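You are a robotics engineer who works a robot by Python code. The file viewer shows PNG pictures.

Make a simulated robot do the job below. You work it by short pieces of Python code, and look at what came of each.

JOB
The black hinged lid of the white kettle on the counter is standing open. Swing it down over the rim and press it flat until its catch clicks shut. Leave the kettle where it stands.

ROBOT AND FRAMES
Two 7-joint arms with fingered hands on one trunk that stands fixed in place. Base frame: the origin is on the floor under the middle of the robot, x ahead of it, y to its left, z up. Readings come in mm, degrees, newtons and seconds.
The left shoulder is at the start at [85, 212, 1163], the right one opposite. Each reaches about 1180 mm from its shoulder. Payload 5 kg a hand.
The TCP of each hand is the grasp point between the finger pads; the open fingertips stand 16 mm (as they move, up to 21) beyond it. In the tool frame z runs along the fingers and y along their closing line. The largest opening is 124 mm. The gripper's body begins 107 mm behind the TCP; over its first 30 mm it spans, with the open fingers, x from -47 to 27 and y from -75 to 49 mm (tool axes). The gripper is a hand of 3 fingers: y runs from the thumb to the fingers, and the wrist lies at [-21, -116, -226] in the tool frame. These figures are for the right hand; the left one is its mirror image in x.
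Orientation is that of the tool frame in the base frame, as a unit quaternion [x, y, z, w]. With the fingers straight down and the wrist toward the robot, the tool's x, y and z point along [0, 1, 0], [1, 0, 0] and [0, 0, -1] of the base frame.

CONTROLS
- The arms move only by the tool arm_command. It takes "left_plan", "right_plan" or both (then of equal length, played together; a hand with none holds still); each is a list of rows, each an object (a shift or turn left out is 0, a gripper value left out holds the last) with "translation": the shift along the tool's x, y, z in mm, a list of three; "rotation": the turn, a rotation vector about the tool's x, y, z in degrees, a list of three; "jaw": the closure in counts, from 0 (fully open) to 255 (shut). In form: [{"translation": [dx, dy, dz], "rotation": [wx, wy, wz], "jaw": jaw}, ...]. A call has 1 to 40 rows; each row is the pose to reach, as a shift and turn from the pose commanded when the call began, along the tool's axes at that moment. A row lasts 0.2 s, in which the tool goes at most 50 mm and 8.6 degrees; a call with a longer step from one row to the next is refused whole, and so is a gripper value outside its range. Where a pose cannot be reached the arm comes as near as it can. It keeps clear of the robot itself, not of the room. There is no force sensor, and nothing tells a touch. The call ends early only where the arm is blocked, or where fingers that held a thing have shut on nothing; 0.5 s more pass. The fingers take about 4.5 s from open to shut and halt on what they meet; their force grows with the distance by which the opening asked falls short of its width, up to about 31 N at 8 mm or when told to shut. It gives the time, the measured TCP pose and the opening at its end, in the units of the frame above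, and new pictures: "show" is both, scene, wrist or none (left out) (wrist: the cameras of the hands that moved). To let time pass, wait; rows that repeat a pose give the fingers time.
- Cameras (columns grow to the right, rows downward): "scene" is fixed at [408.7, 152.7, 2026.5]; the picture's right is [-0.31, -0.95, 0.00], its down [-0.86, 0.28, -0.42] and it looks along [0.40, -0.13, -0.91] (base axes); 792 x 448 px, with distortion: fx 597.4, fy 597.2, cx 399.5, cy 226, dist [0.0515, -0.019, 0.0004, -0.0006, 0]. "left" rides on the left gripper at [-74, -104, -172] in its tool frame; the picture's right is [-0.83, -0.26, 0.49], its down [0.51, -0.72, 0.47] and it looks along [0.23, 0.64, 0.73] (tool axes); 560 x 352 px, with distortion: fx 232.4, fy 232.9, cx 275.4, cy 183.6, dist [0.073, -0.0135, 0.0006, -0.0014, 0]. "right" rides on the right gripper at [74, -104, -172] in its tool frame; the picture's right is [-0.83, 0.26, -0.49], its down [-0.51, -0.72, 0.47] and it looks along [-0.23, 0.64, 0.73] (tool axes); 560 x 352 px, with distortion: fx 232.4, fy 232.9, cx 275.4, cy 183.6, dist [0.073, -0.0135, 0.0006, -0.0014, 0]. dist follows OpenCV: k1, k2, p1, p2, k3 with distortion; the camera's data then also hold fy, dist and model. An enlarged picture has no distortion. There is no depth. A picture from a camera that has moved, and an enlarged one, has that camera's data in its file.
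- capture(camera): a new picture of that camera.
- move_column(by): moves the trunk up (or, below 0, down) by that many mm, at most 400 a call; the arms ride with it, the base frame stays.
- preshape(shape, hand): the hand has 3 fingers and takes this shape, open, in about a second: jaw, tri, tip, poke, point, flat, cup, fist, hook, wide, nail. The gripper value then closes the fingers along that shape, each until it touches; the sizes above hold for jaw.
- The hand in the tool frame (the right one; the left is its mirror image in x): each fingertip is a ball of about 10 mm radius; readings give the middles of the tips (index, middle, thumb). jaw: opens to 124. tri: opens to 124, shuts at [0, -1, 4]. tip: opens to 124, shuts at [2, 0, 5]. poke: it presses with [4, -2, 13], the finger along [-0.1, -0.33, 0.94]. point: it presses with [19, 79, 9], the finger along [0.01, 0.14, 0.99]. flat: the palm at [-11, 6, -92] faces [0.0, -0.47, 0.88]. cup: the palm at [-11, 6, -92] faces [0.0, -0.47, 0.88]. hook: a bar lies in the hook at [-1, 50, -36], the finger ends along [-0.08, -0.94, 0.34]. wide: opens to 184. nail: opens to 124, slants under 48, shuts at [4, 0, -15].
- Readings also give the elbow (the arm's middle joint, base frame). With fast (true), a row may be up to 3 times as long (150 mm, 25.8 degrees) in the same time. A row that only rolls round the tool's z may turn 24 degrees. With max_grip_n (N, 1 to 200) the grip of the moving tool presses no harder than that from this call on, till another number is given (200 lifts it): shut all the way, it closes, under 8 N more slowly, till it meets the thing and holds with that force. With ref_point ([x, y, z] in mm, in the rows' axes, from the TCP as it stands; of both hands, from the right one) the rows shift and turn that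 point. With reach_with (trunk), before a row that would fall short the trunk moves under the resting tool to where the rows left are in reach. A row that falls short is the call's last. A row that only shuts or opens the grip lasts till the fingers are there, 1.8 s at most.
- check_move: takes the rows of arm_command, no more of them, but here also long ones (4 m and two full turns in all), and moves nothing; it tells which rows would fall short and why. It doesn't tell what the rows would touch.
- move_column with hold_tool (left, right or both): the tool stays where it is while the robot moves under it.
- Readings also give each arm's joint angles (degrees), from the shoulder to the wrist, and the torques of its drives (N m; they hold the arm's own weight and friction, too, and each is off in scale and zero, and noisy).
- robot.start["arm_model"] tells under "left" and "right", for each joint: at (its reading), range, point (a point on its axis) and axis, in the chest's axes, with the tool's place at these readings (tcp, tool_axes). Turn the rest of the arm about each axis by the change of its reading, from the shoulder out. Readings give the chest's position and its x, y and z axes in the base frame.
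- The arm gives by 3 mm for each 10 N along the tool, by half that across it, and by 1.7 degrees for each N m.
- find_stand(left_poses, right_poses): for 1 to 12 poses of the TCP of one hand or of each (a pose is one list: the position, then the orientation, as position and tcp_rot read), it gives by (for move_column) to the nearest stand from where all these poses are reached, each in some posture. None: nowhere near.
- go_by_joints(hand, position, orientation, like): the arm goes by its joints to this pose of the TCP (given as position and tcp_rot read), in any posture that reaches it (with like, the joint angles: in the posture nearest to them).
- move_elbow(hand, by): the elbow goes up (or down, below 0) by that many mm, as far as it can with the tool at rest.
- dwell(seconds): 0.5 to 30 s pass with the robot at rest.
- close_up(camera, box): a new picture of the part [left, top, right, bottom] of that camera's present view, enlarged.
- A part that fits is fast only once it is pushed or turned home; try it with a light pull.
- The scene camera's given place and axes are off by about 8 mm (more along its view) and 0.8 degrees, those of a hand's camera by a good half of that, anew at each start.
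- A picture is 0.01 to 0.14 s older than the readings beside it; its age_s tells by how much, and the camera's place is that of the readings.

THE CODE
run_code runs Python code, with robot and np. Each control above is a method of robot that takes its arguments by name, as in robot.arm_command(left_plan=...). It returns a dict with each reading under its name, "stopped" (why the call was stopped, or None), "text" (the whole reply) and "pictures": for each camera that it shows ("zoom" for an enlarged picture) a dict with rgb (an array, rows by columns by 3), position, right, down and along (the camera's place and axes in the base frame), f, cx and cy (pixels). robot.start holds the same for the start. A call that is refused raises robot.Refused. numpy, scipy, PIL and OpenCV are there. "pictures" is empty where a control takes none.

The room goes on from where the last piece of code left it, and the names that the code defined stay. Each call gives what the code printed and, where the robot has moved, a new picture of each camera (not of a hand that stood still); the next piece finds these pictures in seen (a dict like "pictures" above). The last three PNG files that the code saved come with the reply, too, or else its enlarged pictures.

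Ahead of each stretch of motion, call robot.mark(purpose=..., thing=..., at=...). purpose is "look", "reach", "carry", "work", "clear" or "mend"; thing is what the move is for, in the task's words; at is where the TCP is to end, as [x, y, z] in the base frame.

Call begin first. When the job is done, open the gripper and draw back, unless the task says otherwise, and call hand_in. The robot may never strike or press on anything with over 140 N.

Request:
begin()

```text
The code runs in /workdir/runs/start0.
time: 0.0
left_position: [581.7, 355.3, 1357.7]
left_tcp_rot: [0.707, 0.707, -0.001, 0.0]
left_gripper_width: 123.5
left_shape: jaw
left_fingertips: [[-8.7, 70.6, 3.3], [16.6, 70.3, 4.7], [-0.2, -71.3, 2.0]]
left_joint angles: [31.6, 122.1, 35.7, 109.5, 111.9, -76.3, 36.3]
left_joint torques: [17.56, 23.18, 13.88, -10.7, -0.82, 1.3, 0.15]
left_elbow: [116.5, 605.9, 1434.5]
right_position: [658.8, -216.5, 1390.4]
right_tcp_rot: [0.707, 0.707, 0.0, 0.0]
right_gripper_width: 123.5
right_shape: jaw
right_fingertips: [[8.9, 70.9, 4.2], [-17.1, 70.8, 5.1], [0.0, -72.4, 2.3]]
right_joint angles: [140.9, 44.2, -53.7, 100.5, -99.6, 114.9, -130.0]
right_joint torques: [31.64, -4.97, 15.21, -4.78, -0.9, -0.78, -0.2]
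right_elbow: [421.1, -524.6, 1299.4]
trunk travel left (down, up): [-357.0, 207.0]
chest position: [69.5, 0.3, 1173.3]
chest axes: [[0.846, 0.0, -0.5332], [0.0, 1.0, 0.0], [0.5332, 0.0, 0.846]]
at 0 s; pictures: scene, right, left
```

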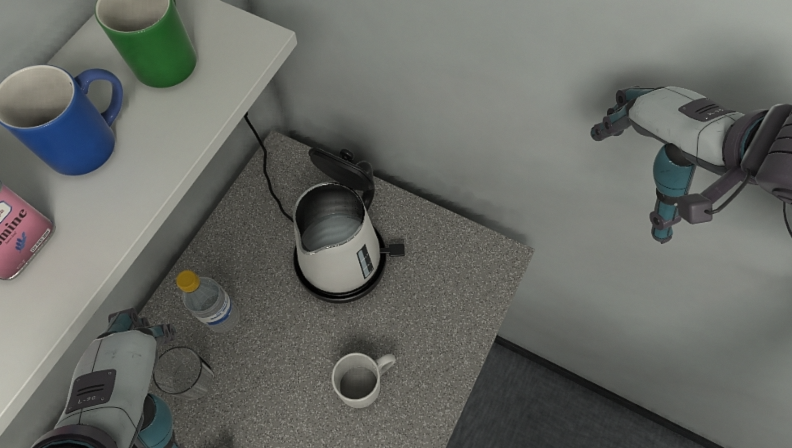

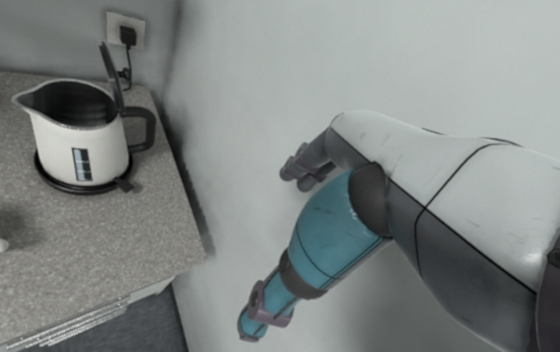

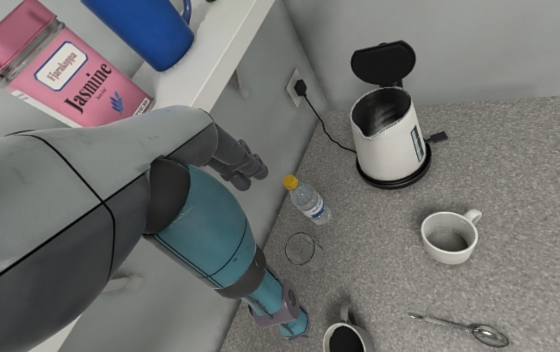

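```python
import json
from PIL import Image
print(robot.start.keys())
for k,p in robot.start['pictures'].items():
    print(k,{a:(b if a!='rgb' else b.shape) for a,b in p.items()})
print(robot.start['arm_model'])
Z={}
Z['s']=robot.close_up(camera='scene',box=[270,130,430,310])['pictures']['zoom']
Z['r']=robot.close_up(camera='right',box=[0,30,180,210])['pictures']['zoom']
Z['l']=robot.close_up(camera='left',box=[320,30,480,200])['pictures']['zoom']
for k,p in Z.items():
    print(k,{a:(b if a!='rgb' else b.shape) for a,b in p.items()})
    Image.fromarray(p['rgb']).save(f'z_{k}.png')
```

```text
dict_keys(['stopped', 'text', 'time', 'left_position', 'left_tcp_rot', 'left_gripper_width', 'left_shape', 'left_fingertips', 'left_joint angles', 'left_joint torques', 'left_elbow', 'right_position', 'right_tcp_rot', 'right_gripper_width', 'right_shape', 'right_fingertips', 'right_joint angles', 'right_joint torques', 'right_elbow', 'trunk travel left (down, up)', 'chest position', 'chest axes', 'pictures', 'arm_model'])
scene {'position': array([ 408.7,  152.7, 2026.5]), 'right': array([-0.307 , -0.9517,  0.    ]), 'down': array([-0.8621,  0.2781, -0.4236]), 'along': array([ 0.4032, -0.1301, -0.9058]), 'f': 597.4, 'cx': 399.5, 'cy': 226.0, 'fy': 597.2, 'dist': array([ 0.0515, -0.019 ,  0.0004, -0.0006,  0.    ]), 'model': 'radial', 'age_s': 0.096, 'rgb': (448, 792, 3)}
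right {'position': array([ 553.6, -141.8, 1561.9]), 'right': array([ 0.2615, -0.8311,  0.4908]), 'down': array([-0.7215, -0.5061, -0.4725]), 'along': array([ 0.6411, -0.2306, -0.7321]), 'f': 232.4, 'cx': 275.4, 'cy': 183.6, 'fy': 232.9, 'dist': array([ 0.073 , -0.0135,  0.0006, -0.0014,  0.    ]), 'model': 'radial', 'age_s': 0.106, 'rgb': (352, 560, 3)}
left {'position': array([ 478.4,  281.9, 1529.7]), 'right': array([-0.2621, -0.8302, -0.4921]), 'down': array([-0.7214,  0.5072, -0.4716]), 'along': array([ 0.641 ,  0.2314, -0.7318]), 'f': 232.4, 'cx': 275.4, 'cy': 183.6, 'fy': 232.9, 'dist': array([ 0.073 , -0.0135,  0.0006, -0.0014,  0.    ]), 'model': 'radial', 'age_s': 0.105, 'rgb': (352, 560, 3)}
{'left': {'at': [31.64, 122.09, 35.72, 109.48, 111.91, -76.25, 36.3], 'range': [[-66.0, 170.0], [-23.0, 147.0], [-147.0, 147.0], [2.0, 144.0], [-164.0, 164.0], [-115.0, 115.0], [-172.0, 172.0]], 'point': [[20.0, 127.9, 0.0], [20.0, 211.7, 0.0], [-20.0, 333.3, 64.9], [-97.9, 605.9, 246.8], [-31.5, 549.6, 363.8], [118.6, 376.9, 558.3], [170.0, 376.9, 538.8]], 'axis': [[0.0, -1.0, 0.0], [0.8513, 0.0, 0.5247], [0.2787, -0.8472, -0.4523], [0.8579, 0.4313, -0.2792], [-0.4998, 0.575, -0.6477], [-0.2099, -0.806, -0.5535], [-0.935, -0.0001, 0.3546]], 'slides': [False, False, False, False, False, False, False], 'tcp': [336.8, 355.6, 429.3], 'tool_axes': [[-0.0001, 1.0, 0.0], [0.8459, 0.0001, 0.5333], [0.5333, 0.0, -0.8459]]}, 'right': {'at': [140.92, 44.15, -53.68, 100.48, -99.62, 114.85, -129.96], 'range': [[-66.0, 170.0], [-23.0, 147.0], [-147.0, 147.0], [2.0, 144.0], [-164.0, 164.0], [-115.0, 115.0], [-172.0, 172.0]], 'point': [[20.0, -128.0, 0.0], [20.0, -211.7, 0.0], [84.9, -311.7, 79.9], [232.6, -524.2, 295.5], [221.5, -446.8, 418.6], [165.5, -238.1, 627.0], [216.9, -238.0, 607.5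]], 'axis': [[0.0, -1.0, 0.0], [0.7763, 0.0, -0.6304], [0.4523, -0.6966, 0.557], [-0.8856, -0.4249, 0.1877], [-0.1865, 0.6952, 0.6943], [-0.2716, 0.6426, -0.7164], [0.9351, 0.0001, -0.3544]], 'slides': [False, False, False, False, False, False, False], 'tcp': [383.7, -216.7, 498.1], 'tool_axes': [[0.0, 1.0, 0.0005], [0.8458, -0.0003, 0.5335], [0.5335, 0.0004, -0.8458]]}}
s {'position': array([ 408.7,  152.7, 2026.5]), 'right': array([-0.307 , -0.9517,  0.    ]), 'down': array([-0.8621,  0.2781, -0.4236]), 'along': array([ 0.4032, -0.1301, -0.9058]), 'f': 1485.1, 'cx': 518.5, 'cy': 238.4, 'age_s': 0.096, 'rgb': (447, 792, 3)}
r {'position': array([ 553.6, -141.8, 1561.9]), 'right': array([ 0.2615, -0.8311,  0.4908]), 'down': array([-0.7215, -0.5061, -0.4725]), 'along': array([ 0.6411, -0.2306, -0.7321]), 'f': 467.7, 'cx': 570.0, 'cy': 297.6, 'age_s': 0.106, 'rgb': (350, 560, 3)}
l {'position': array([ 478.4,  281.9, 1529.7]), 'right': array([-0.2621, -0.8302, -0.4921]), 'down': array([-0.7214,  0.5072, -0.4716]), 'along': array([ 0.641 ,  0.2314, -0.7318]), 'f': 491.9, 'cx': 26.1, 'cy': 315.3, 'age_s': 0.105, 'rgb': (350, 560, 3)}
at 0 s; pictures: z_s.png, z_r.png, z_l.png
```

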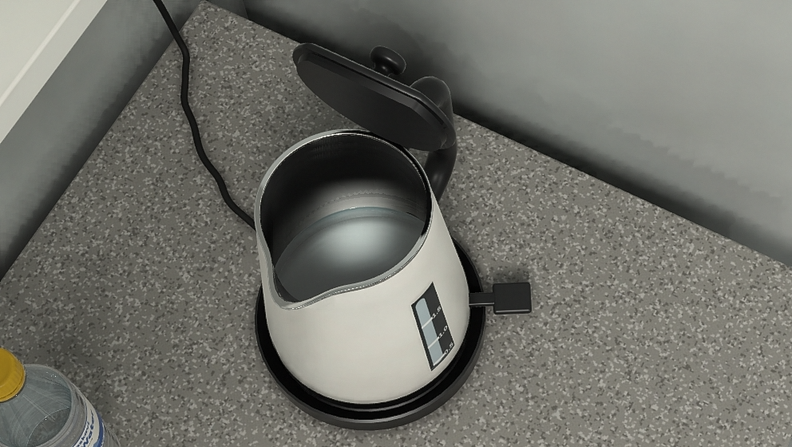

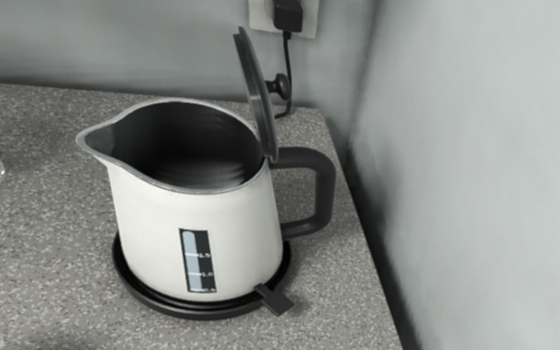

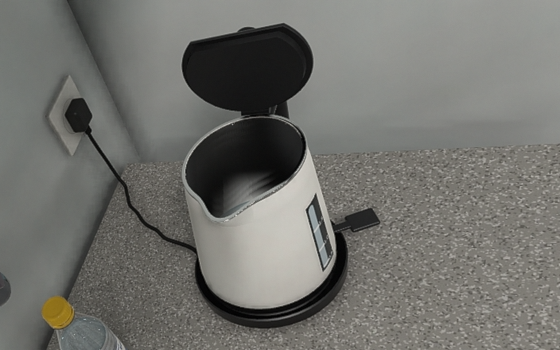

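```python
Z['s2']=robot.close_up(camera='scene',box=[280,140,400,260])['pictures']['zoom']
Z['r2']=robot.close_up(camera='right',box=[5,35,165,140])['pictures']['zoom']
Z['l2']=robot.close_up(camera='left',box=[335,35,435,145])['pictures']['zoom']
for k in ['s2','r2','l2']:
    p=Z[k]
    print(k,{a:(b if a!='rgb' else b.shape) for a,b in p.items()})
    im=Image.fromarray(p['rgb']); im=im.resize((im.width*2,im.height*2),Image.LANCZOS)
    a=np.array(im).astype(float)/255
    Image.fromarray((a**0.65*255).astype('uint8')).save(f'z_{k}.png')
```

```text
s2 {'position': array([ 408.7,  152.7, 2026.5]), 'right': array([-0.307 , -0.9517,  0.    ]), 'down': array([-0.8621,  0.2781, -0.4236]), 'along': array([ 0.4032, -0.1301, -0.9058]), 'f': 2227.1, 'cx': 617.2, 'cy': 320.2, 'age_s': 0.096, 'rgb': (447, 792, 3)}
r2 {'position': array([ 553.6, -141.8, 1561.9]), 'right': array([ 0.2615, -0.8311,  0.4908]), 'down': array([-0.7215, -0.5061, -0.4725]), 'along': array([ 0.6411, -0.2306, -0.7321]), 'f': 797.2, 'cx': 894.2, 'cy': 489.8, 'age_s': 0.106, 'rgb': (350, 560, 3)}
l2 {'position': array([ 478.4,  281.9, 1529.7]), 'right': array([-0.2621, -0.8302, -0.4921]), 'down': array([-0.7214,  0.5072, -0.4716]), 'along': array([ 0.641 ,  0.2314, -0.7318]), 'f': 762.4, 'cx': -69.9, 'cy': 472.9, 'age_s': 0.105, 'rgb': (350, 560, 3)}
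at 0 s; pictures: z_s2.png, z_r2.png, z_l2.png
```

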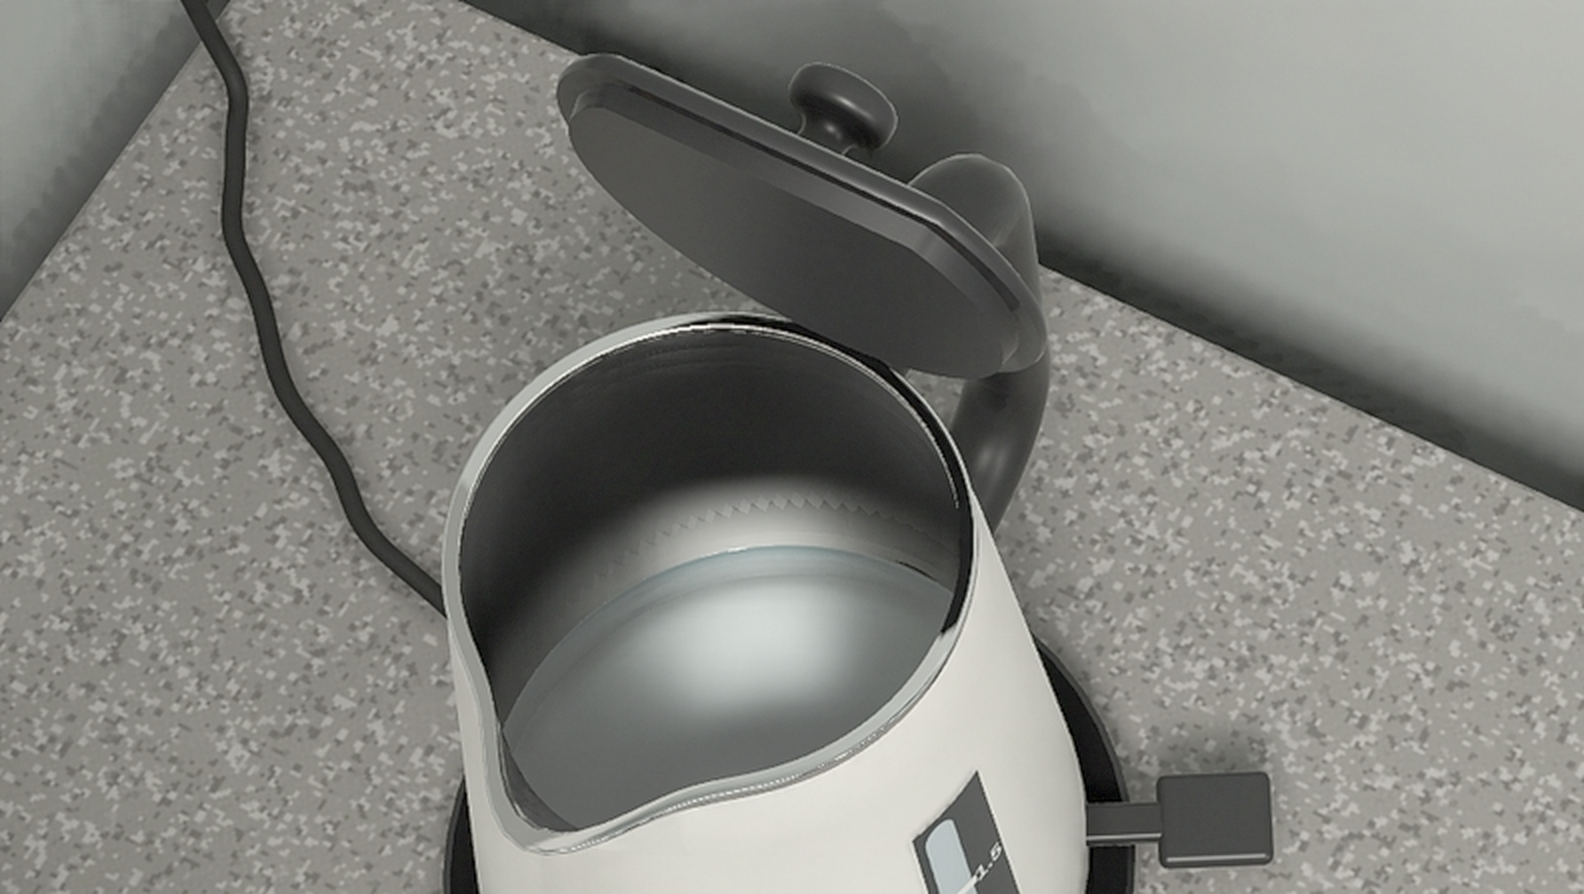

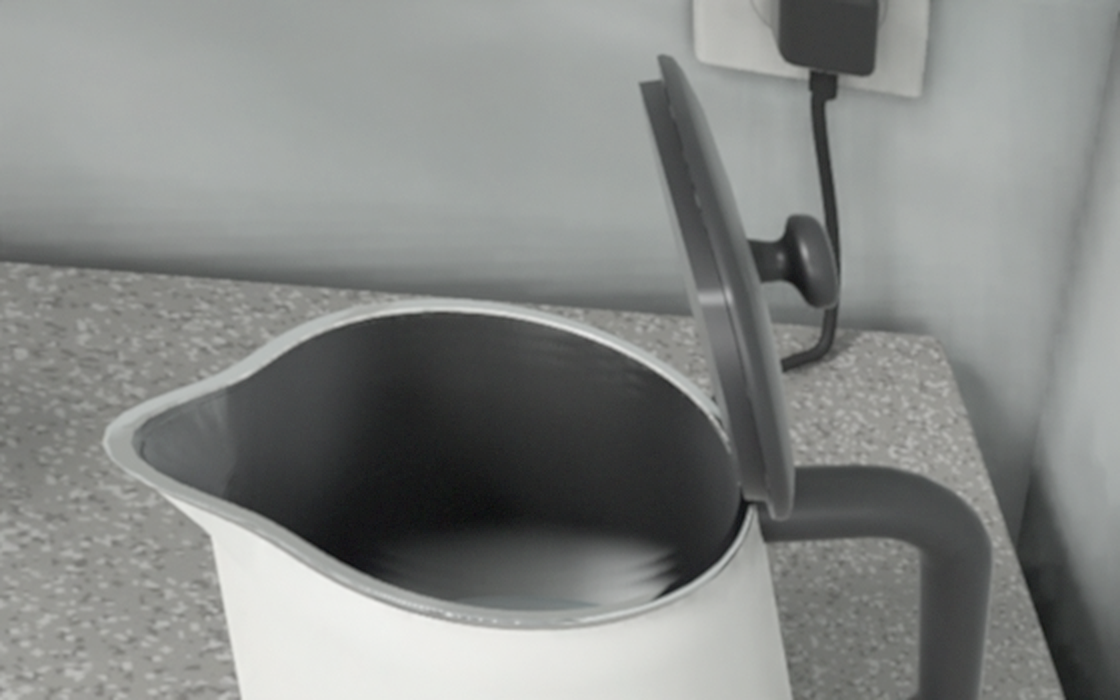

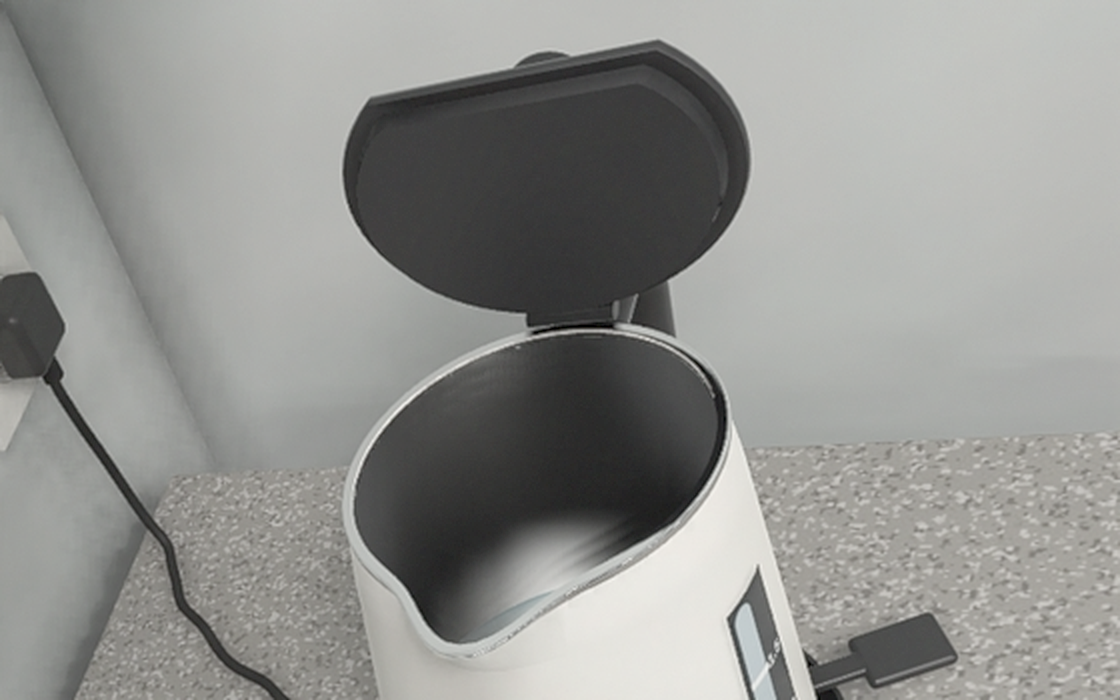

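```python
import cv2
from scipy.spatial.transform import Rotation as R
np.set_printoptions(precision=1,suppress=True,linewidth=160)
def ray(p,u,v,s=1):
    u=(u+0.5)/s-0.5; v=(v+0.5)/s-0.5
    if 'dist' in p and p['dist'] is not None:
        K=np.array([[p['f'],0,p['cx']],[0,p.get('fy',p['f']),p['cy']],[0,0,1]])
        x,y=cv2.undistortPoints(np.array([[[u,v]]],float),K,np.array(p['dist'],float))[0,0]
    else:
        x=(u-p['cx'])/p['f']; y=(v-p['cy'])/p['f']
    d=x*p['right']+y*p['down']+p['along']
    return np.array(p['position'],float),d/np.linalg.norm(d)
def tri(rs):
    A=sum(np.eye(3)-np.outer(d,d) for o,d in rs); b=sum((np.eye(3)-np.outer(d,d))@o for o,d in rs)
    X=np.linalg.solve(A,b)
    return X,np.array([np.linalg.norm(np.cross(X-o,d)) for o,d in rs])
def proj(p,X,s=1):
    X=np.atleast_2d(X)-p['position']
    x=X@p['right']/(X@p['along']); y=X@p['down']/(X@p['along'])
    if 'dist' in p:
        k1,k2,p1,p2,k3=p['dist']; r2=x*x+y*y; c=1+k1*r2+k2*r2*r2
        x,y=x*c+2*p1*x*y+p2*(r2+2*x*x), y*c+p1*(r2+2*y*y)+2*p2*x*y
    return (np.c_[x*p['f']+p['cx'],y*p.get('fy',p['f'])+p['cy']]+0.5)*s-0.5
def onz(r,z):
    o,d=r; return o+d*(z-o[2])/d[2]
pts={'spout':[(530,848),(105,443),(455,657)],
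'plugL':[(590,107),(640,84),(378,125)],
'plugR':[(905,247),(700,305),(637,86)],
'lidL':[(610,60),(662,57),(371,98)],
'lidR':[(938,205),(730,285),(659,41)],
'knob':[(850,95),(825,260),None],
'switch':[(1215,818),None,(903,648)],
'corner':[(235,5),(935,337),(175,477)]}
P={}
for n,l in pts.items():
    rs=[ray(Z[k],*q,2) for k,q in zip(['s2','r2','l2'],l) if q]
    P[n],e=tri(rs); print(n,P[n],e, [tri([rs[i],rs[j]])[0] for i in range(len(rs)) for j in range(i)])
S=robot.start['pictures']
for n,l in {'cornerR':[(533,249),(207,257),None],'cap':[(187,279),None,(290,181)],'shelfcorner':[(296,33),None,None]}.items():
    rs=[ray(S[k],*q) for k,q in zip(['scene','right','left'],l) if q]
    if len(rs)>1: print(n,tri(rs))
    else:
        for z in (1300,1350,1400,1450,1500): print(n,onz(rs[0],z),onz(ray(S['scene'],0,415),z), onz(ray(S['left'],272,0),z),onz(ray(S['left'],195,104),z))
```

```text
spout [ 805.5  188.2 1123. ] [5.5 6.6 2.8] [array([ 803.2,  186. , 1125.6]), array([ 816.6,  186.6, 1111.2]), array([ 802.7,  189.7, 1122.9])]
plugL [ 919.1  130.  1224.1] [5.8 8.5 2.9] [array([ 921.3,  131.2, 1219.1]), array([ 926.2,  128.3, 1223. ]), array([ 913.2,  130.3, 1225.4])]
plugR [ 867.7   77.  1220.9] [6.4 9.2 3.2] [array([ 868.4,   77.2, 1217.2]), array([ 876.1,   74.3, 1218.2]), array([ 862.4,   78.3, 1221.8])]
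lidL [ 924.1  126.3 1231.1] [7.2 8.4 2.7] [array([ 922.5,  125.1, 1231.3]), array([ 936.3,  122.9, 1224.7]), array([ 918.7,  128.5, 1231.7])]
lidR [ 868.7   69.5 1230.7] [7.3 8.6 1.7] [array([ 868.5,   69.4, 1229.6]), array([ 879.6,   65.3, 1224.7]), array([ 862.9,   71.4, 1231.5])]
knob [ 916.5   76.8 1204.8] [6.8 6.8] [array([ 916.5,   76.8, 1204.8])]
switch [846.5  16.6 934.5] [0.4 0.4] [array([846.5,  16.6, 934.5])]
corner [1195.2  201.4  913.8] [9.4 5.2 6.7] [array([1215.1,  210.5,  886.1]), array([1165.6,  204.6,  947.9]), array([1194.1,  196.2,  916.4])]
cornerR (array([ 752.7, -227. ,  970.3]), array([1.4, 1.4]))
cap (array([ 836.4,  379.6, 1100.8]), array([0.6, 0.6]))
shelfcorner [1100.4  100.2 1300. ] [ 645.   557.6 1300. ] [1226.2  192.1 1300. ] [1028.9  476.1 1300. ]
shelfcorner [1052.8  103.8 1350. ] [ 628.8  529.8 1350. ] [1063.4  211.6 1350. ] [ 909.1  433.8 1350. ]
shelfcorner [1005.2  107.4 1400. ] [ 612.5  501.9 1400. ] [ 900.6  231.2 1400. ] [ 789.3  391.5 1400. ]
shelfcorner [ 957.6  111.  1450. ] [ 596.2  474.  1450. ] [ 737.9  250.7 1450. ] [ 669.4  349.3 1450. ]
shelfcorner [ 910.   114.6 1500. ] [ 580.   446.2 1500. ] [ 575.1  270.3 1500. ] [ 549.6  307.  1500. ]
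at 0 s; pictures: none, as the robot has not moved
```

```python
for k in ['scene','right','left']:
    im=Image.fromarray(S[k]['rgb']); s=2 if k=='scene' else 3
    im=im.resize((im.width*s,im.height*s),Image.LANCZOS)
    a=np.array(im).astype(float)/255
    Image.fromarray((a**0.8*255).astype('uint8')).save(f'f_{k}.png')
```

```text
at 0 s; pictures: f_scene.png, f_right.png, f_left.png
```

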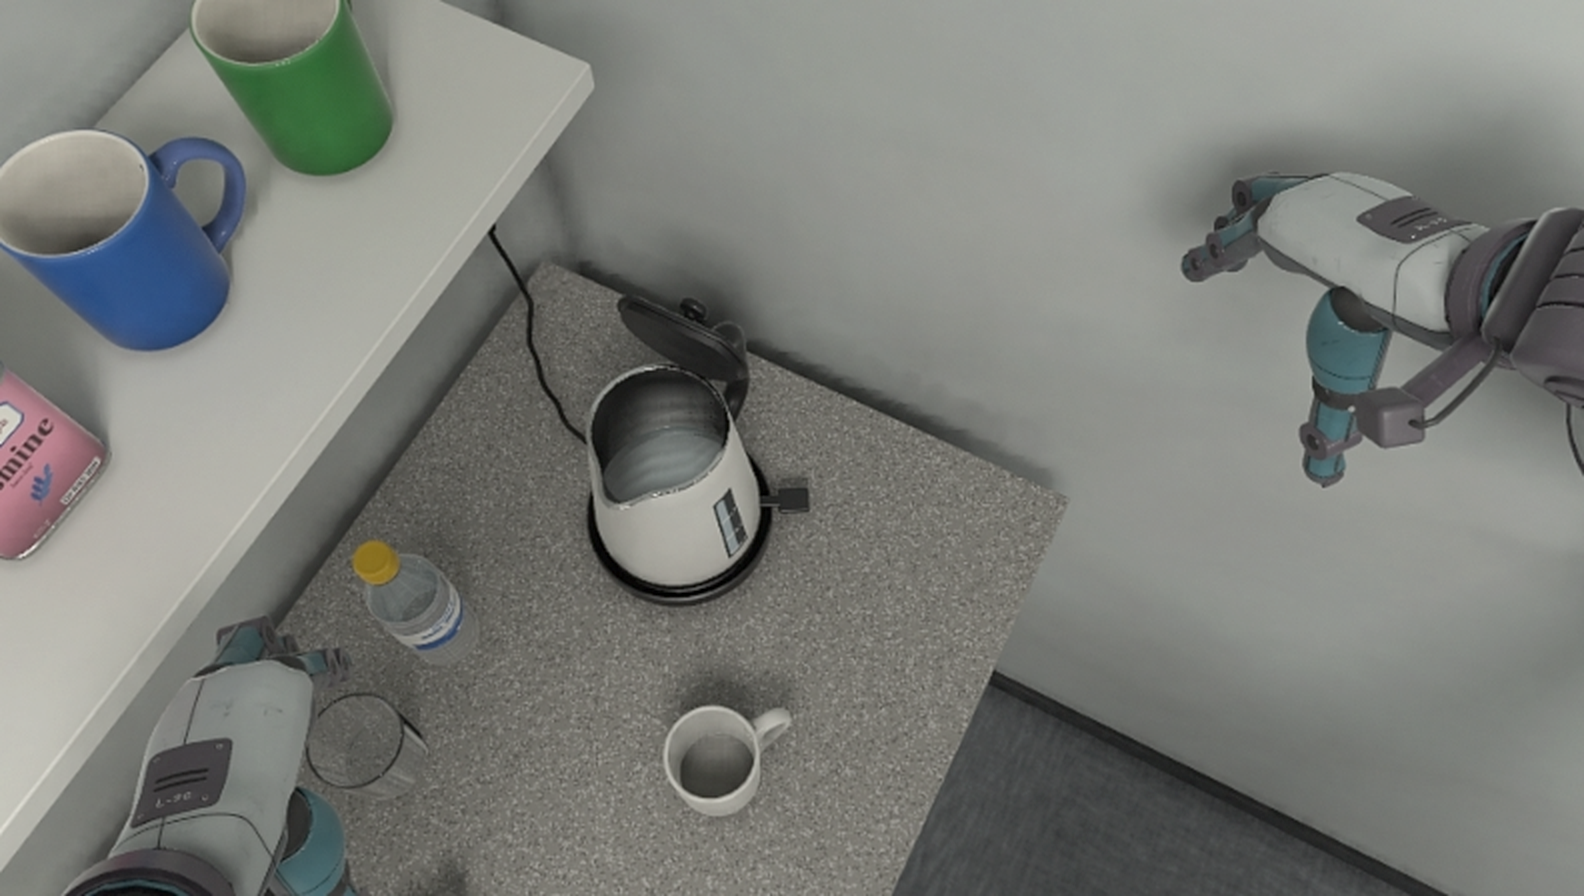

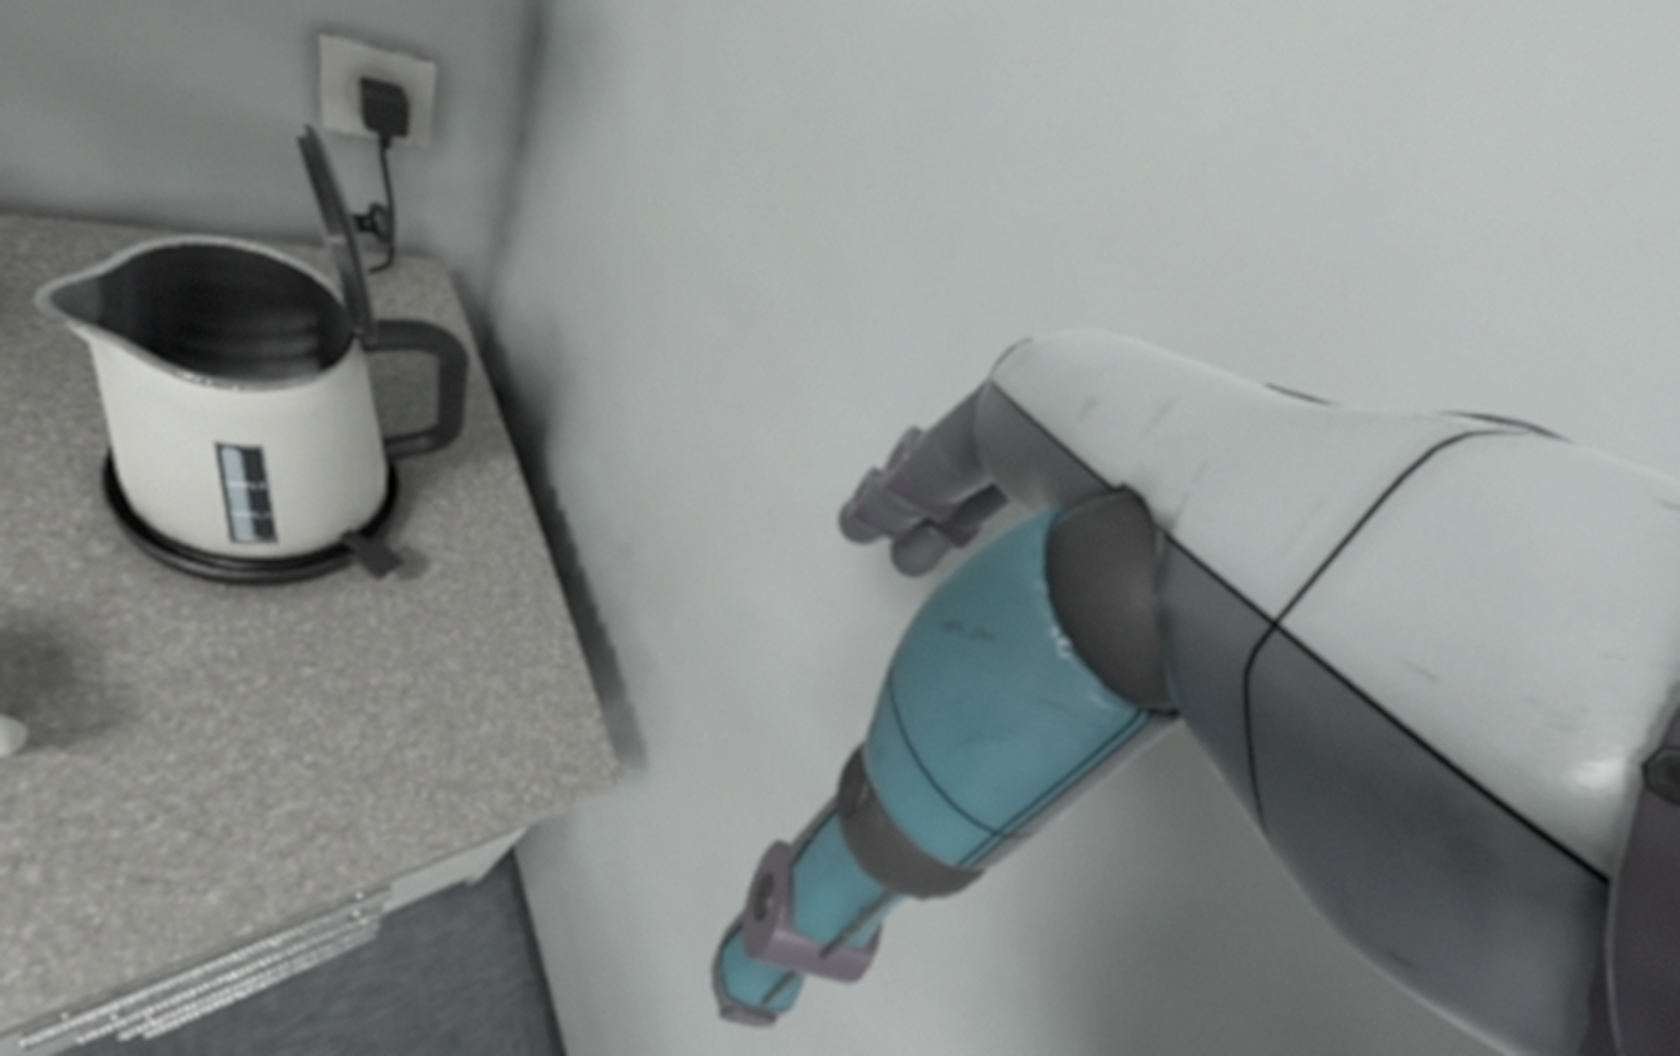

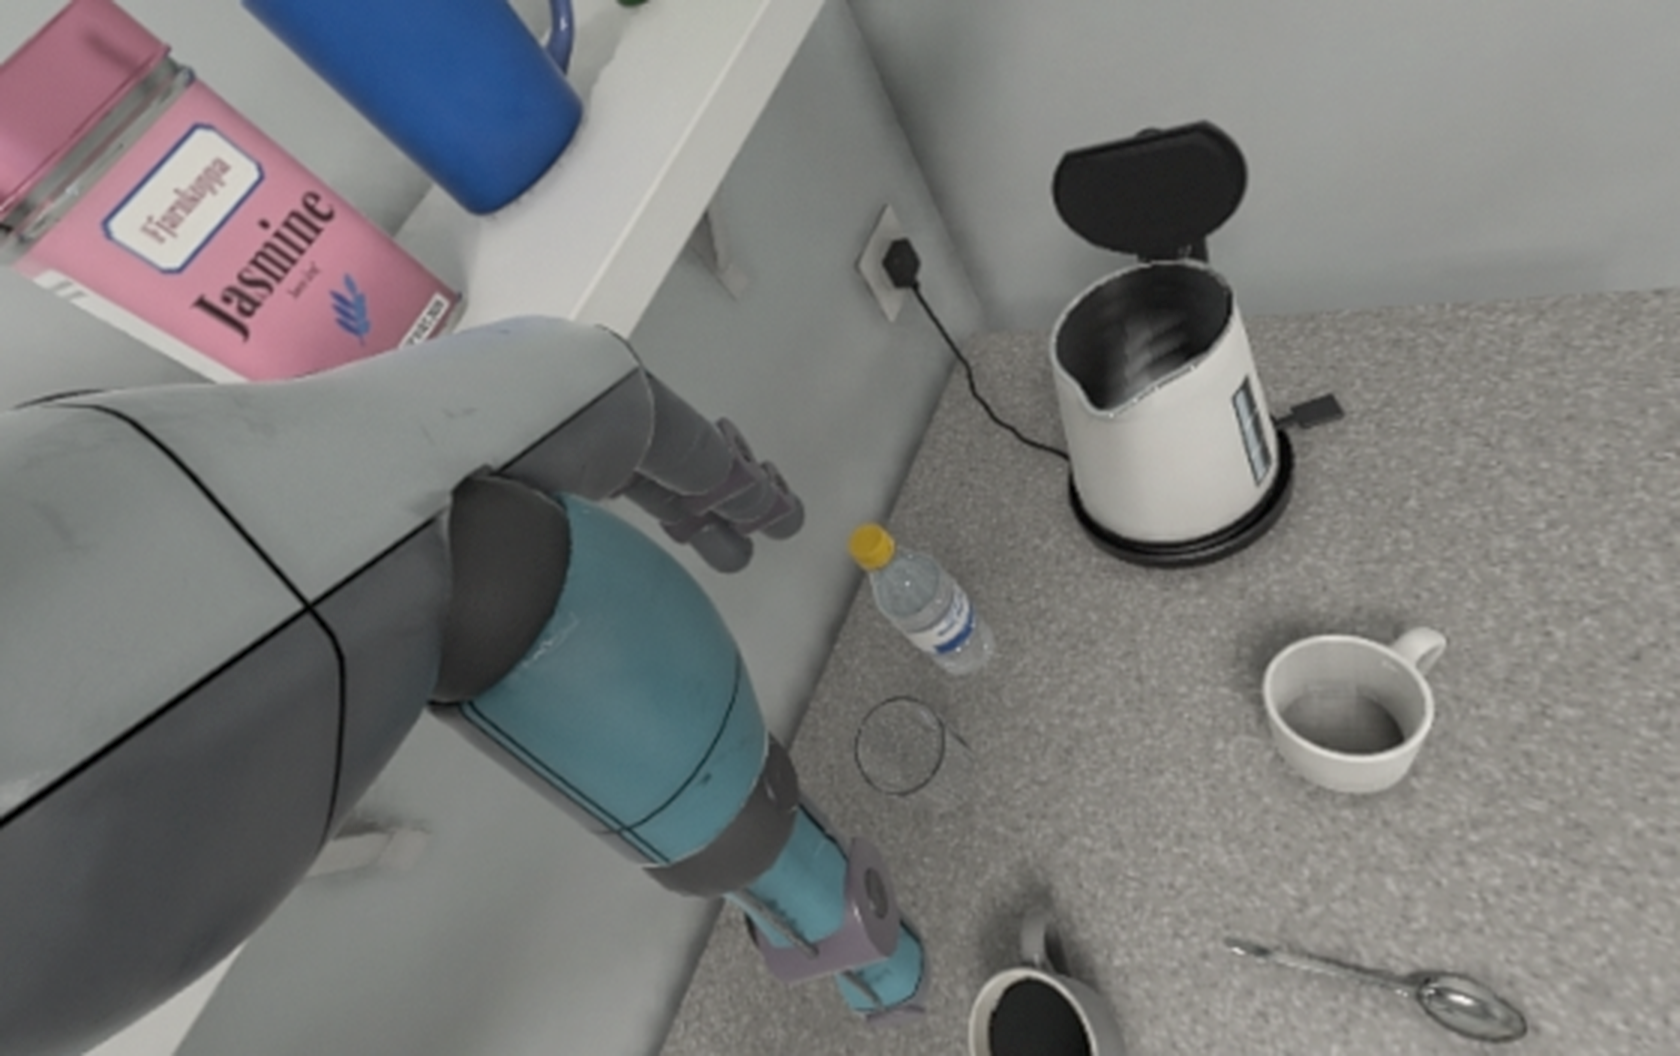

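```python
from scipy.optimize import least_squares
cam={'s2':(Z['s2'],2,0),'r2':(Z['r2'],2,1),'l2':(Z['l2'],2,2),'S':(S['scene'],2,0),'R':(S['right'],3,1),'L':(S['left'],3,2),'s':(Z['s'],1,0),'r':(Z['r'],1,1),'l':(Z['l'],1,2)}
obs={n:[(k,q) for k,q in zip(['s2','r2','l2'],l) if q] for n,l in pts.items()}
obs['switch'].append(('r',(278,301)))
obs['cornerR']=[('S',(1068,498)),('R',(625,778))]
obs['cap']=[('S',(373,557)),('L',(868,541))]
obs['mug']=[('S',(712,751)),('L',(1348,700))]
obs['glass']=[('S',(356,742)),('L',(900,745))]
obs['sockTL']=[('R',(319,35)),('L',(858,262))]
obs['sockTR']=[('R',(437,62)),('L',(889,203))]
obs['sockBL']=[('R',(322,129)),('L',(892,321))]
obs['tin']=[('S',(108,455)),('L',(461,297))]
obs['leaf']=[('S',(41,483)),('L',(351,310))]
obs['e']=[('S',(42,430)),('L',(315,205))]
names=list(obs)
def adj(p,c):
    q=dict(p); Rm=R.from_rotvec(np.radians(c[3:])).as_matrix()
    q['position']=p['position']+c[:3]
    for a in('right','down','along'): q[a]=Rm@p[a]
    return q
X0=np.array([tri([ray(cam[k][0],*q,cam[k][1]) for k,q in obs[n]])[0] for n in names])
st=robot.start
def toolpt(st,h,v): return np.array(st[h+'_position'])+R.from_quat(st[h+'_tcp_rot']).apply(v)
known=[('R',(918,549),toolpt(st,'right',st['right_fingertips'][1])),('R',(863,520),toolpt(st,'right',st['right_fingertips'][0])),
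       ('L',(728,548),toolpt(st,'left',st['left_fingertips'][1])),('L',(780,515),toolpt(st,'left',st['left_fingertips'][0])),
       ('S',(1197,266),toolpt(st,'right',st['right_fingertips'][0])),('S',(1323,468),toolpt(st,'right',st['right_fingertips'][2]))]
for k,q,X in known: print(k,q,proj(cam[k][0],X,cam[k][1]))
def res(x):
    C=x[:18].reshape(3,6); X=x[18:].reshape(-1,3); r=[]
    for i,n in enumerate(names):
        for k,q in obs[n]:
            p,s,ci=cam[k]
            r+=list((proj(adj(p,C[ci]),X[i],s)[0]-q)/(p['f']*s)/(0.0015 if ci==0 else 0.003))
    for k,q,Xk in known:
        p,s,ci=cam[k]; r+=list((proj(adj(p,C[ci]),Xk,s)[0]-q)/8)
    for ci,(a,b) in enumerate([(6,0.6),(3.5,0.35),(3.5,0.35)]):
        r+=list(C[ci,:3]/a)+list(C[ci,3:]/b)
    g=lambda n:X[names.index(n)]
    r+=[(g('corner')[2]-g('cornerR')[2])/2,(g('lidL')[2]-g('lidR')[2]),(g('plugL')[2]-g('plugR')[2]),(g('sockTL')[2]-g('sockTR')[2])]
    return np.array(r)
sol=least_squares(res,np.r_[np.zeros(18),X0.ravel()],loss='soft_l1')
C=sol.x[:18].reshape(3,6); X=sol.x[18:].reshape(-1,3)
print(np.round(C,2).tolist(), sol.cost); print(sol.fun)
for n,x in zip(names,X): P[n]=x; print(n,x)
A={k:adj(p,C[ci]) for k,(p,s,ci) in cam.items()}
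```

```text
R (918, 549) [[921.7 559.6]]
R (863, 520) [[866.6 522.6]]
L (728, 548) [[738.5 562. ]]
L (780, 515) [[791.7 524.6]]
S (1197, 266) [[1187.6  284.7]]
S (1323, 468) [[1311.7  477.7]]
[[-1.38, 2.04, -11.81, 0.18, 0.16, -0.11], [0.2, -2.01, 2.84, 0.4, 0.16, -0.32], [-1.56, -0.22, -5.71, -0.03, 0.11, 0.13]] 29.526591010844612
[-1.1  0.2  0.   0.2  0.4 -0.4  0.4 -0.3  0.2 -0.  -0.1  1.5  0.1  0.   0.  -2.4  0.7  0.2 -2.   0.4  0.3  0.2  0.5 -0.2 -0.3  1.   0.5 -0.5  0.2 -0.1  0.
 -0.1 -0.1  0.1 -0.6 -0.   0.1 -0.4  0.   0.5  5.4 -7.4 -2.3  0.1 -0.6  0.7 -0.4 -0.4  0.   0.6  0.1 -0.  -0.2  0.1  0.7  3.1 -0.6 -0.8  0.1 -0.  -0.1  0.
  0.2 -0.3  0.3  0.4 -0.4  0.6 -0.6 -0.8  0.2 -0.5  0.5  0.5  0.2 -0.1 -0.2  0.1 -0.5  0.4  0.4 -0.4  0.7 -0.5 -0.6  0.5 -0.3  1.1 -0.3  0.2  0.   0.3  0.2
 -0.4 -0.   0.   0.1 -0.9 -0.2  0.3 -2.   0.3  0.3 -0.2  0.1 -0.6  0.8  1.1  0.4 -0.9 -0.4 -0.1 -1.6 -0.1  0.3  0.4 -0.   0.1  0.5  0. ]
spout [ 801.9  190.7 1121.9]
plugL [ 916.7  131.9 1219.6]
plugR [ 864.1   79.3 1219.2]
lidL [ 921.3  128.8 1227.7]
lidR [ 865.3   71.9 1227.6]
knob [ 912.6   78.6 1203.7]
switch [830.9  26.1 950.7]
corner [1192.7  200.2  912.2]
cornerR [ 764.4 -239.4  912.3]
cap [ 823.6  378.  1112.1]
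mug [ 609.7  166.3 1008.2]
glass [721.6 450.6 983. ]
sockTL [1136.2  273.5 1122.1]
sockTR [1197.3  216.3 1122.1]
sockBL [1132.9  273.5 1041.5]
tin [ 776.5  420.8 1432.3]
leaf [ 754.6  442.2 1457.3]
e [ 768.3  426.1 1482.5]
at 0 s; pictures: none, as the robot has not moved
```

```python
obs['corner'][0]=('S',(546,262))
sol=least_squares(res,sol.x,loss='soft_l1')
C=sol.x[:18].reshape(3,6); X=sol.x[18:].reshape(-1,3)
print(np.round(C,2).tolist(), sol.cost)
for n,x in zip(names,X): P[n]=x; print(n,x)
A={k:adj(p,C[ci]) for k,(p,s,ci) in cam.items()}
rim={'s2':[(443,560),(455,485),(500,410),(570,353),(650,320),(720,312),(955,450),(977,540),(960,630),(915,700),(850,755)],
'r2':[(330,312),(430,298),(530,308),(620,338),(690,383),(745,545),(690,595),(620,620),(540,629),(450,620),(380,598)],
'l2':[(343,510),(358,450),(410,390),(480,348),(690,348),(722,385),(730,430),(712,485),(670,535)]}
def rr(x):
    return np.array([np.linalg.norm(onz(ray(A[k],*q,2),x[2])[:2]-x[:2])-x[3] for k,l in rim.items() for q in l])
f=least_squares(rr,[860,130,1122,65]); print('rim',f.x,f.fun)
ctr=f.x[:3]; Rr=f.x[3]
hax=P['lidL']-P['lidR']; hax[2]=0; hax/=np.linalg.norm(hax); print(np.degrees(np.arctan2(hax[1],hax[0])), np.degrees(np.arctan2(*(P['spout']-ctr)[[1,0]])))
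# kettle frame: a along hinge (into the back wall), b toward spout
ea=np.array([1,1,0])/2**.5; eb=np.array([-1,1,0])/2**.5; ez=np.array([0,0,1.])
K=np.c_[ea,eb,ez]
tok=lambda X:(np.array(X)-ctr)@K
frk=lambda v:ctr+np.array(v)@K.T
for n in P: print(n,tok(P[n]))
print('hinge',[tok(onz(ray(A['l2'],*q,2),ctr[2]+5)) for q in [(528,320),(614,312)]])
for z in (1415,1425,1435): print('shelf',z,[tok(onz(ray(A[k],*q,cam[k][1]),z)) for k,q in [('S',(589,65)),('S',(0,835)),('L',(780,0)),('L',(575,315))]])
print('floor/wall',[tok(onz(ray(A[k],*q,cam[k][1]),0)) for k,q in [('S',(992,685)),('S',(1390,893)),('R',(510,860)),('R',(555,1050))]])
for h in('left','right'): print(h,tok(st[h+'_position']),[tok(toolpt(st,h,v)) for v in st[h+'_fingertips']],tok(st[h+'_elbow']))
print(tok([85,212,1163]),tok([85,-212,1163]))
```

```text
[[0.58, -3.34, -10.75, 0.29, 0.36, 0.35], [-0.8, -0.77, 2.94, 0.24, 0.11, -0.39], [-1.71, 0.82, -6.49, -0.09, 0.05, -0.07]] 15.171060854299238
spout [ 801.2  190.2 1121.6]
plugL [ 915.7  131.6 1219.7]
plugR [ 863.3   79.  1219.2]
lidL [ 920.1  128.3 1227.9]
lidR [ 864.4   71.6 1227.8]
knob [ 912.4   78.8 1203. ]
switch [830.3  25.6 950.4]
corner [1195.4  195.4  912. ]
cornerR [ 764.8 -239.8  912. ]
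cap [ 816.8  375.6 1120.3]
mug [612.  164.3 998.2]
glass [ 709.   441.3 1012.1]
sockTL [1134.5  271.8 1122.9]
sockTR [1195.5  214.8 1122.9]
sockBL [1131.6  271.8 1042.3]
tin [ 774.3  419.5 1432.4]
leaf [ 752.6  440.9 1457.2]
e [ 766.7  425.  1482.2]
rim [ 859.2  133.7 1120.2   60.3] [-1.4 -0.6 -0.4 -0.4 -0.2 -0.3 -0.3  0.   0.3  0.1  0.3  1.   1.1  1.2  0.7 -0.3  0.8  0.8  0.6  0.8  0.5 -0.3 -0.6 -0.1  0.1  0.1 -0.8 -1.1 -1.1 -0.6  0.1]
45.49736044292302 135.69529482069214
spout [-1.  81.   1.4]
plugL [ 38.5 -41.5  99.4]
plugR [-35.7 -41.5  99. ]
lidL [ 39.3 -46.9 107.7]
lidR [-40.2 -47.6 107.6]
knob [ -1.2 -76.4  82.8]
switch [ -96.8  -56.  -169.8]
corner [ 281.4 -194.1 -208.2]
cornerR [-330.8 -197.3 -208.2]
cap [141.1 201.    0.1]
mug [-153.1  196.4 -122. ]
glass [ 111.4  323.7 -108.1]
sockTL [292.4 -97.    2.7]
sockTR [ 295.2 -180.5    2.6]
sockBL [290.3 -94.9 -78. ]
tin [142.2 262.1 312.2]
leaf [142.  292.6 336.9]
e [140.6 271.4 362. ]
hinge [array([ 13.8, -58.7,   5. ]), array([-13.8, -58.5,   5. ])]
shelf 1415 [array([ 69.2, -96.2, 294.8]), array([ 65.9, 436.6, 294.8]), array([ 82. ,  82.5, 294.8]), array([ 88.6, 257.8, 294.8])]
shelf 1425 [array([ 62.9, -89.1, 304.8]), array([ 59.7, 434.9, 304.8]), array([ 59.2, 109.6, 304.8]), array([ 65.2, 268.7, 304.8])]
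shelf 1435 [array([ 56.6, -82. , 314.8]), array([ 53.5, 433.1, 314.8]), array([ 36.3, 136.7, 314.8]), array([ 41.8, 279.6, 314.8])]
floor/wall [array([ -366.1,  -253.2, -1120.2]), array([-1045.3,  -240.9, -1120.2]), array([ -281. ,  -256.9, -1120.2]), array([ -604.4,  -252. , -1120.2])]
left [-39.5 352.9 237.5] [array([  4.3, 296.8, 234.1]), array([ 22. , 314.9, 232.6]), array([-90. , 403.2, 235.6])] [-191.2  859.1  314.3]
right [-389.3 -105.9  270.2] [array([-332.8, -149.8,  266. ]), array([-351.3, -168.1,  265.1]), array([-440.5,  -54.7,  267.9])] [-775.2 -155.7  179.2]
[-492.   602.8   42.8] [-791.8  303.    42.8]
at 0 s; pictures: none, as the robot has not moved
```

```python
print('knob',tok(tri([ray(A['s2'],845,105,2),ray(A['r2'],814,261,2)])[0]), tok(tri([ray(A['s2'],820,148,2),ray(A['r2'],752,262,2)])[0]))
def Rtool(pitch=20,roll=0,yaw=0):
    R0=R.from_matrix(np.c_[eb,ea,-ez])
    # pitch>0: fingers tilt away from the robot; roll>0: fingers tilt toward the spout
    return R.from_rotvec(np.radians(roll)*ea)*R.from_rotvec(np.radians(yaw)*ez)*R.from_rotvec(-np.radians(pitch)*eb)*R0
print(np.round(Rtool(20,10).apply([0,0,1])@K,2).tolist())
def rows(p0,R0,poses):
    return [{'translation':R0.inv().apply(np.array(p)-p0).tolist(),'rotation':np.degrees((R0.inv()*r).as_rotvec()).tolist()} for p,r in poses]
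p0=np.array(st['right_position']); R0=R.from_quat(st['right_tcp_rot'])
test=[(frk([-110,-90,170]),Rtool(20,5)),(frk([-28,-85,92]),Rtool(20,5)),(frk([-28,-10,80]),Rtool(20,5)),(frk([-28,25,10]),Rtool(20,5))]
print(robot.check_move(right_plan=rows(p0,R0,test))['text'])
```

```text
knob [ -1.3 -73.9  82.3] [ -2.7 -60.3  82.4]
[0.34, 0.16, -0.93]
every row is in reach
right fingertips at the last pose, as now bent (base frame): [[865.0, 185.0, 1152.0], [883.0, 168.0, 1149.0], [773.0, 86.0, 1104.0]]
at 0 s; pictures: scene
```

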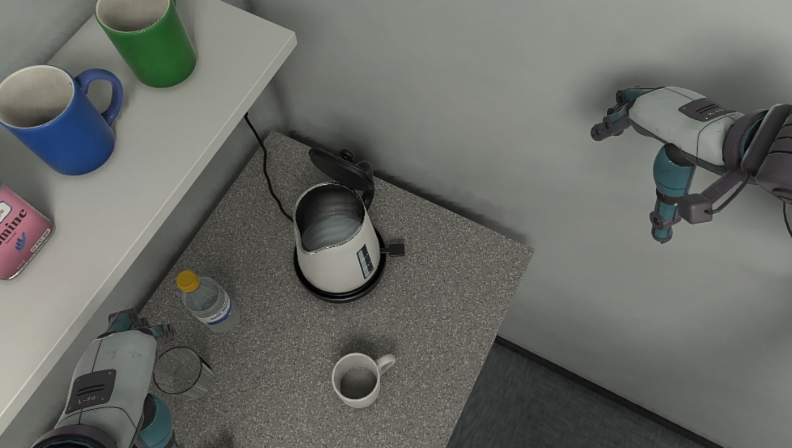

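```python
robot.mark(purpose='reach',thing='black hinged lid of the kettle',at=frk([-34,-80,108]).tolist())
r=robot.preshape(shape='poke',hand='right'); print(r['text'])
z=robot.close_up(camera='scene',box=[580,70,780,260])
```

```text
time: 1.6
left_position: [581.6, 355.3, 1357.8]
left_tcp_rot: [0.707, 0.707, -0.001, 0.0]
left_gripper_width: 123.5
left_shape: jaw
left_fingertips: [[-8.7, 70.6, 3.3], [16.6, 70.3, 4.7], [-0.2, -71.3, 2.0]]
left_joint angles: [31.6, 122.1, 35.7, 109.5, 111.9, -76.3, 36.3]
left_joint torques: [17.1, 23.57, 13.41, -11.15, -0.9, 1.27, 0.15]
left_elbow: [116.5, 605.9, 1434.5]
right_position: [658.6, -216.6, 1390.5]
right_tcp_rot: [0.707, 0.707, 0.001, 0.001]
right_gripper_width: 0.0
right_shape: poke
right_fingertips: [[2.6, 9.1, 6.0], [-13.3, -4.3, -50.3], [15.3, -1.1, -43.8]]
right_joint angles: [140.9, 44.2, -53.7, 100.5, -99.6, 114.8, -130.0]
right_joint torques: [31.34, -5.4, 14.88, -4.94, -0.83, -0.7, -0.21]
right_elbow: [421.1, -524.6, 1299.4]
trunk travel left (down, up): [-357.0, 207.0]
chest position: [69.3, 0.3, 1173.3]
chest axes: [[0.8461, 0.0, -0.5331], [0.0, 1.0, 0.0], [0.5331, 0.0, 0.8461]]
at 2 s; pictures: scene, right, 011_zoom.png
```

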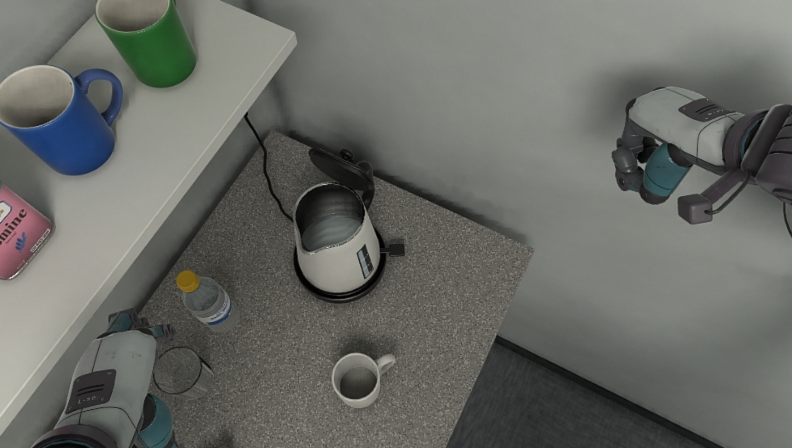

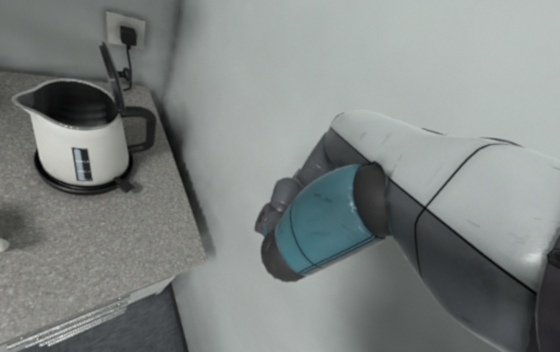

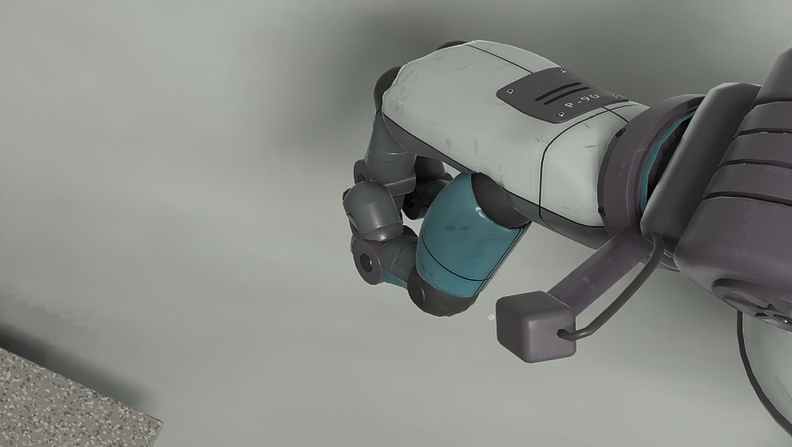

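```python
from PIL import ImageDraw
def show(camname,box,name,marks=[],s=2):
    p=robot.close_up(camera=camname,box=box)['pictures']['zoom']
    q=adjcam(p,camname)
    im=Image.fromarray(p['rgb']); im=im.resize((im.width*s,im.height*s),Image.LANCZOS)
    im=Image.fromarray(((np.array(im)/255.)**0.65*255).astype('uint8')); d=ImageDraw.Draw(im)
    for m in marks:
        u,v=proj(q,m,s)[0]; d.ellipse([u-3,v-3,u+3,v+3],outline=(255,0,0),width=2)
    im.save(name+'.png'); return q
def adjcam(p,camname):
    if camname=='scene': return adj(p,C[0])
    if camname=='left': return adj(p,C[2])
    B0=np.c_[S['right']['right'],S['right']['down'],S['right']['along']]; B=np.c_[p['right'],p['down'],p['along']]
    M=B@B0.T; return adj(p,np.r_[M@C[1,:3],M@C[1,3:]])
tips=[toolpt(r,'right',v) for v in r['right_fingertips']+[[4,-2,13]]]
q1=show('right',[230,150,350,300],'h_r',tips)
q2=show('scene',[595,125,695,215],'h_s',tips)
```

```text
at 2 s; pictures: h_r.png, h_s.png
```

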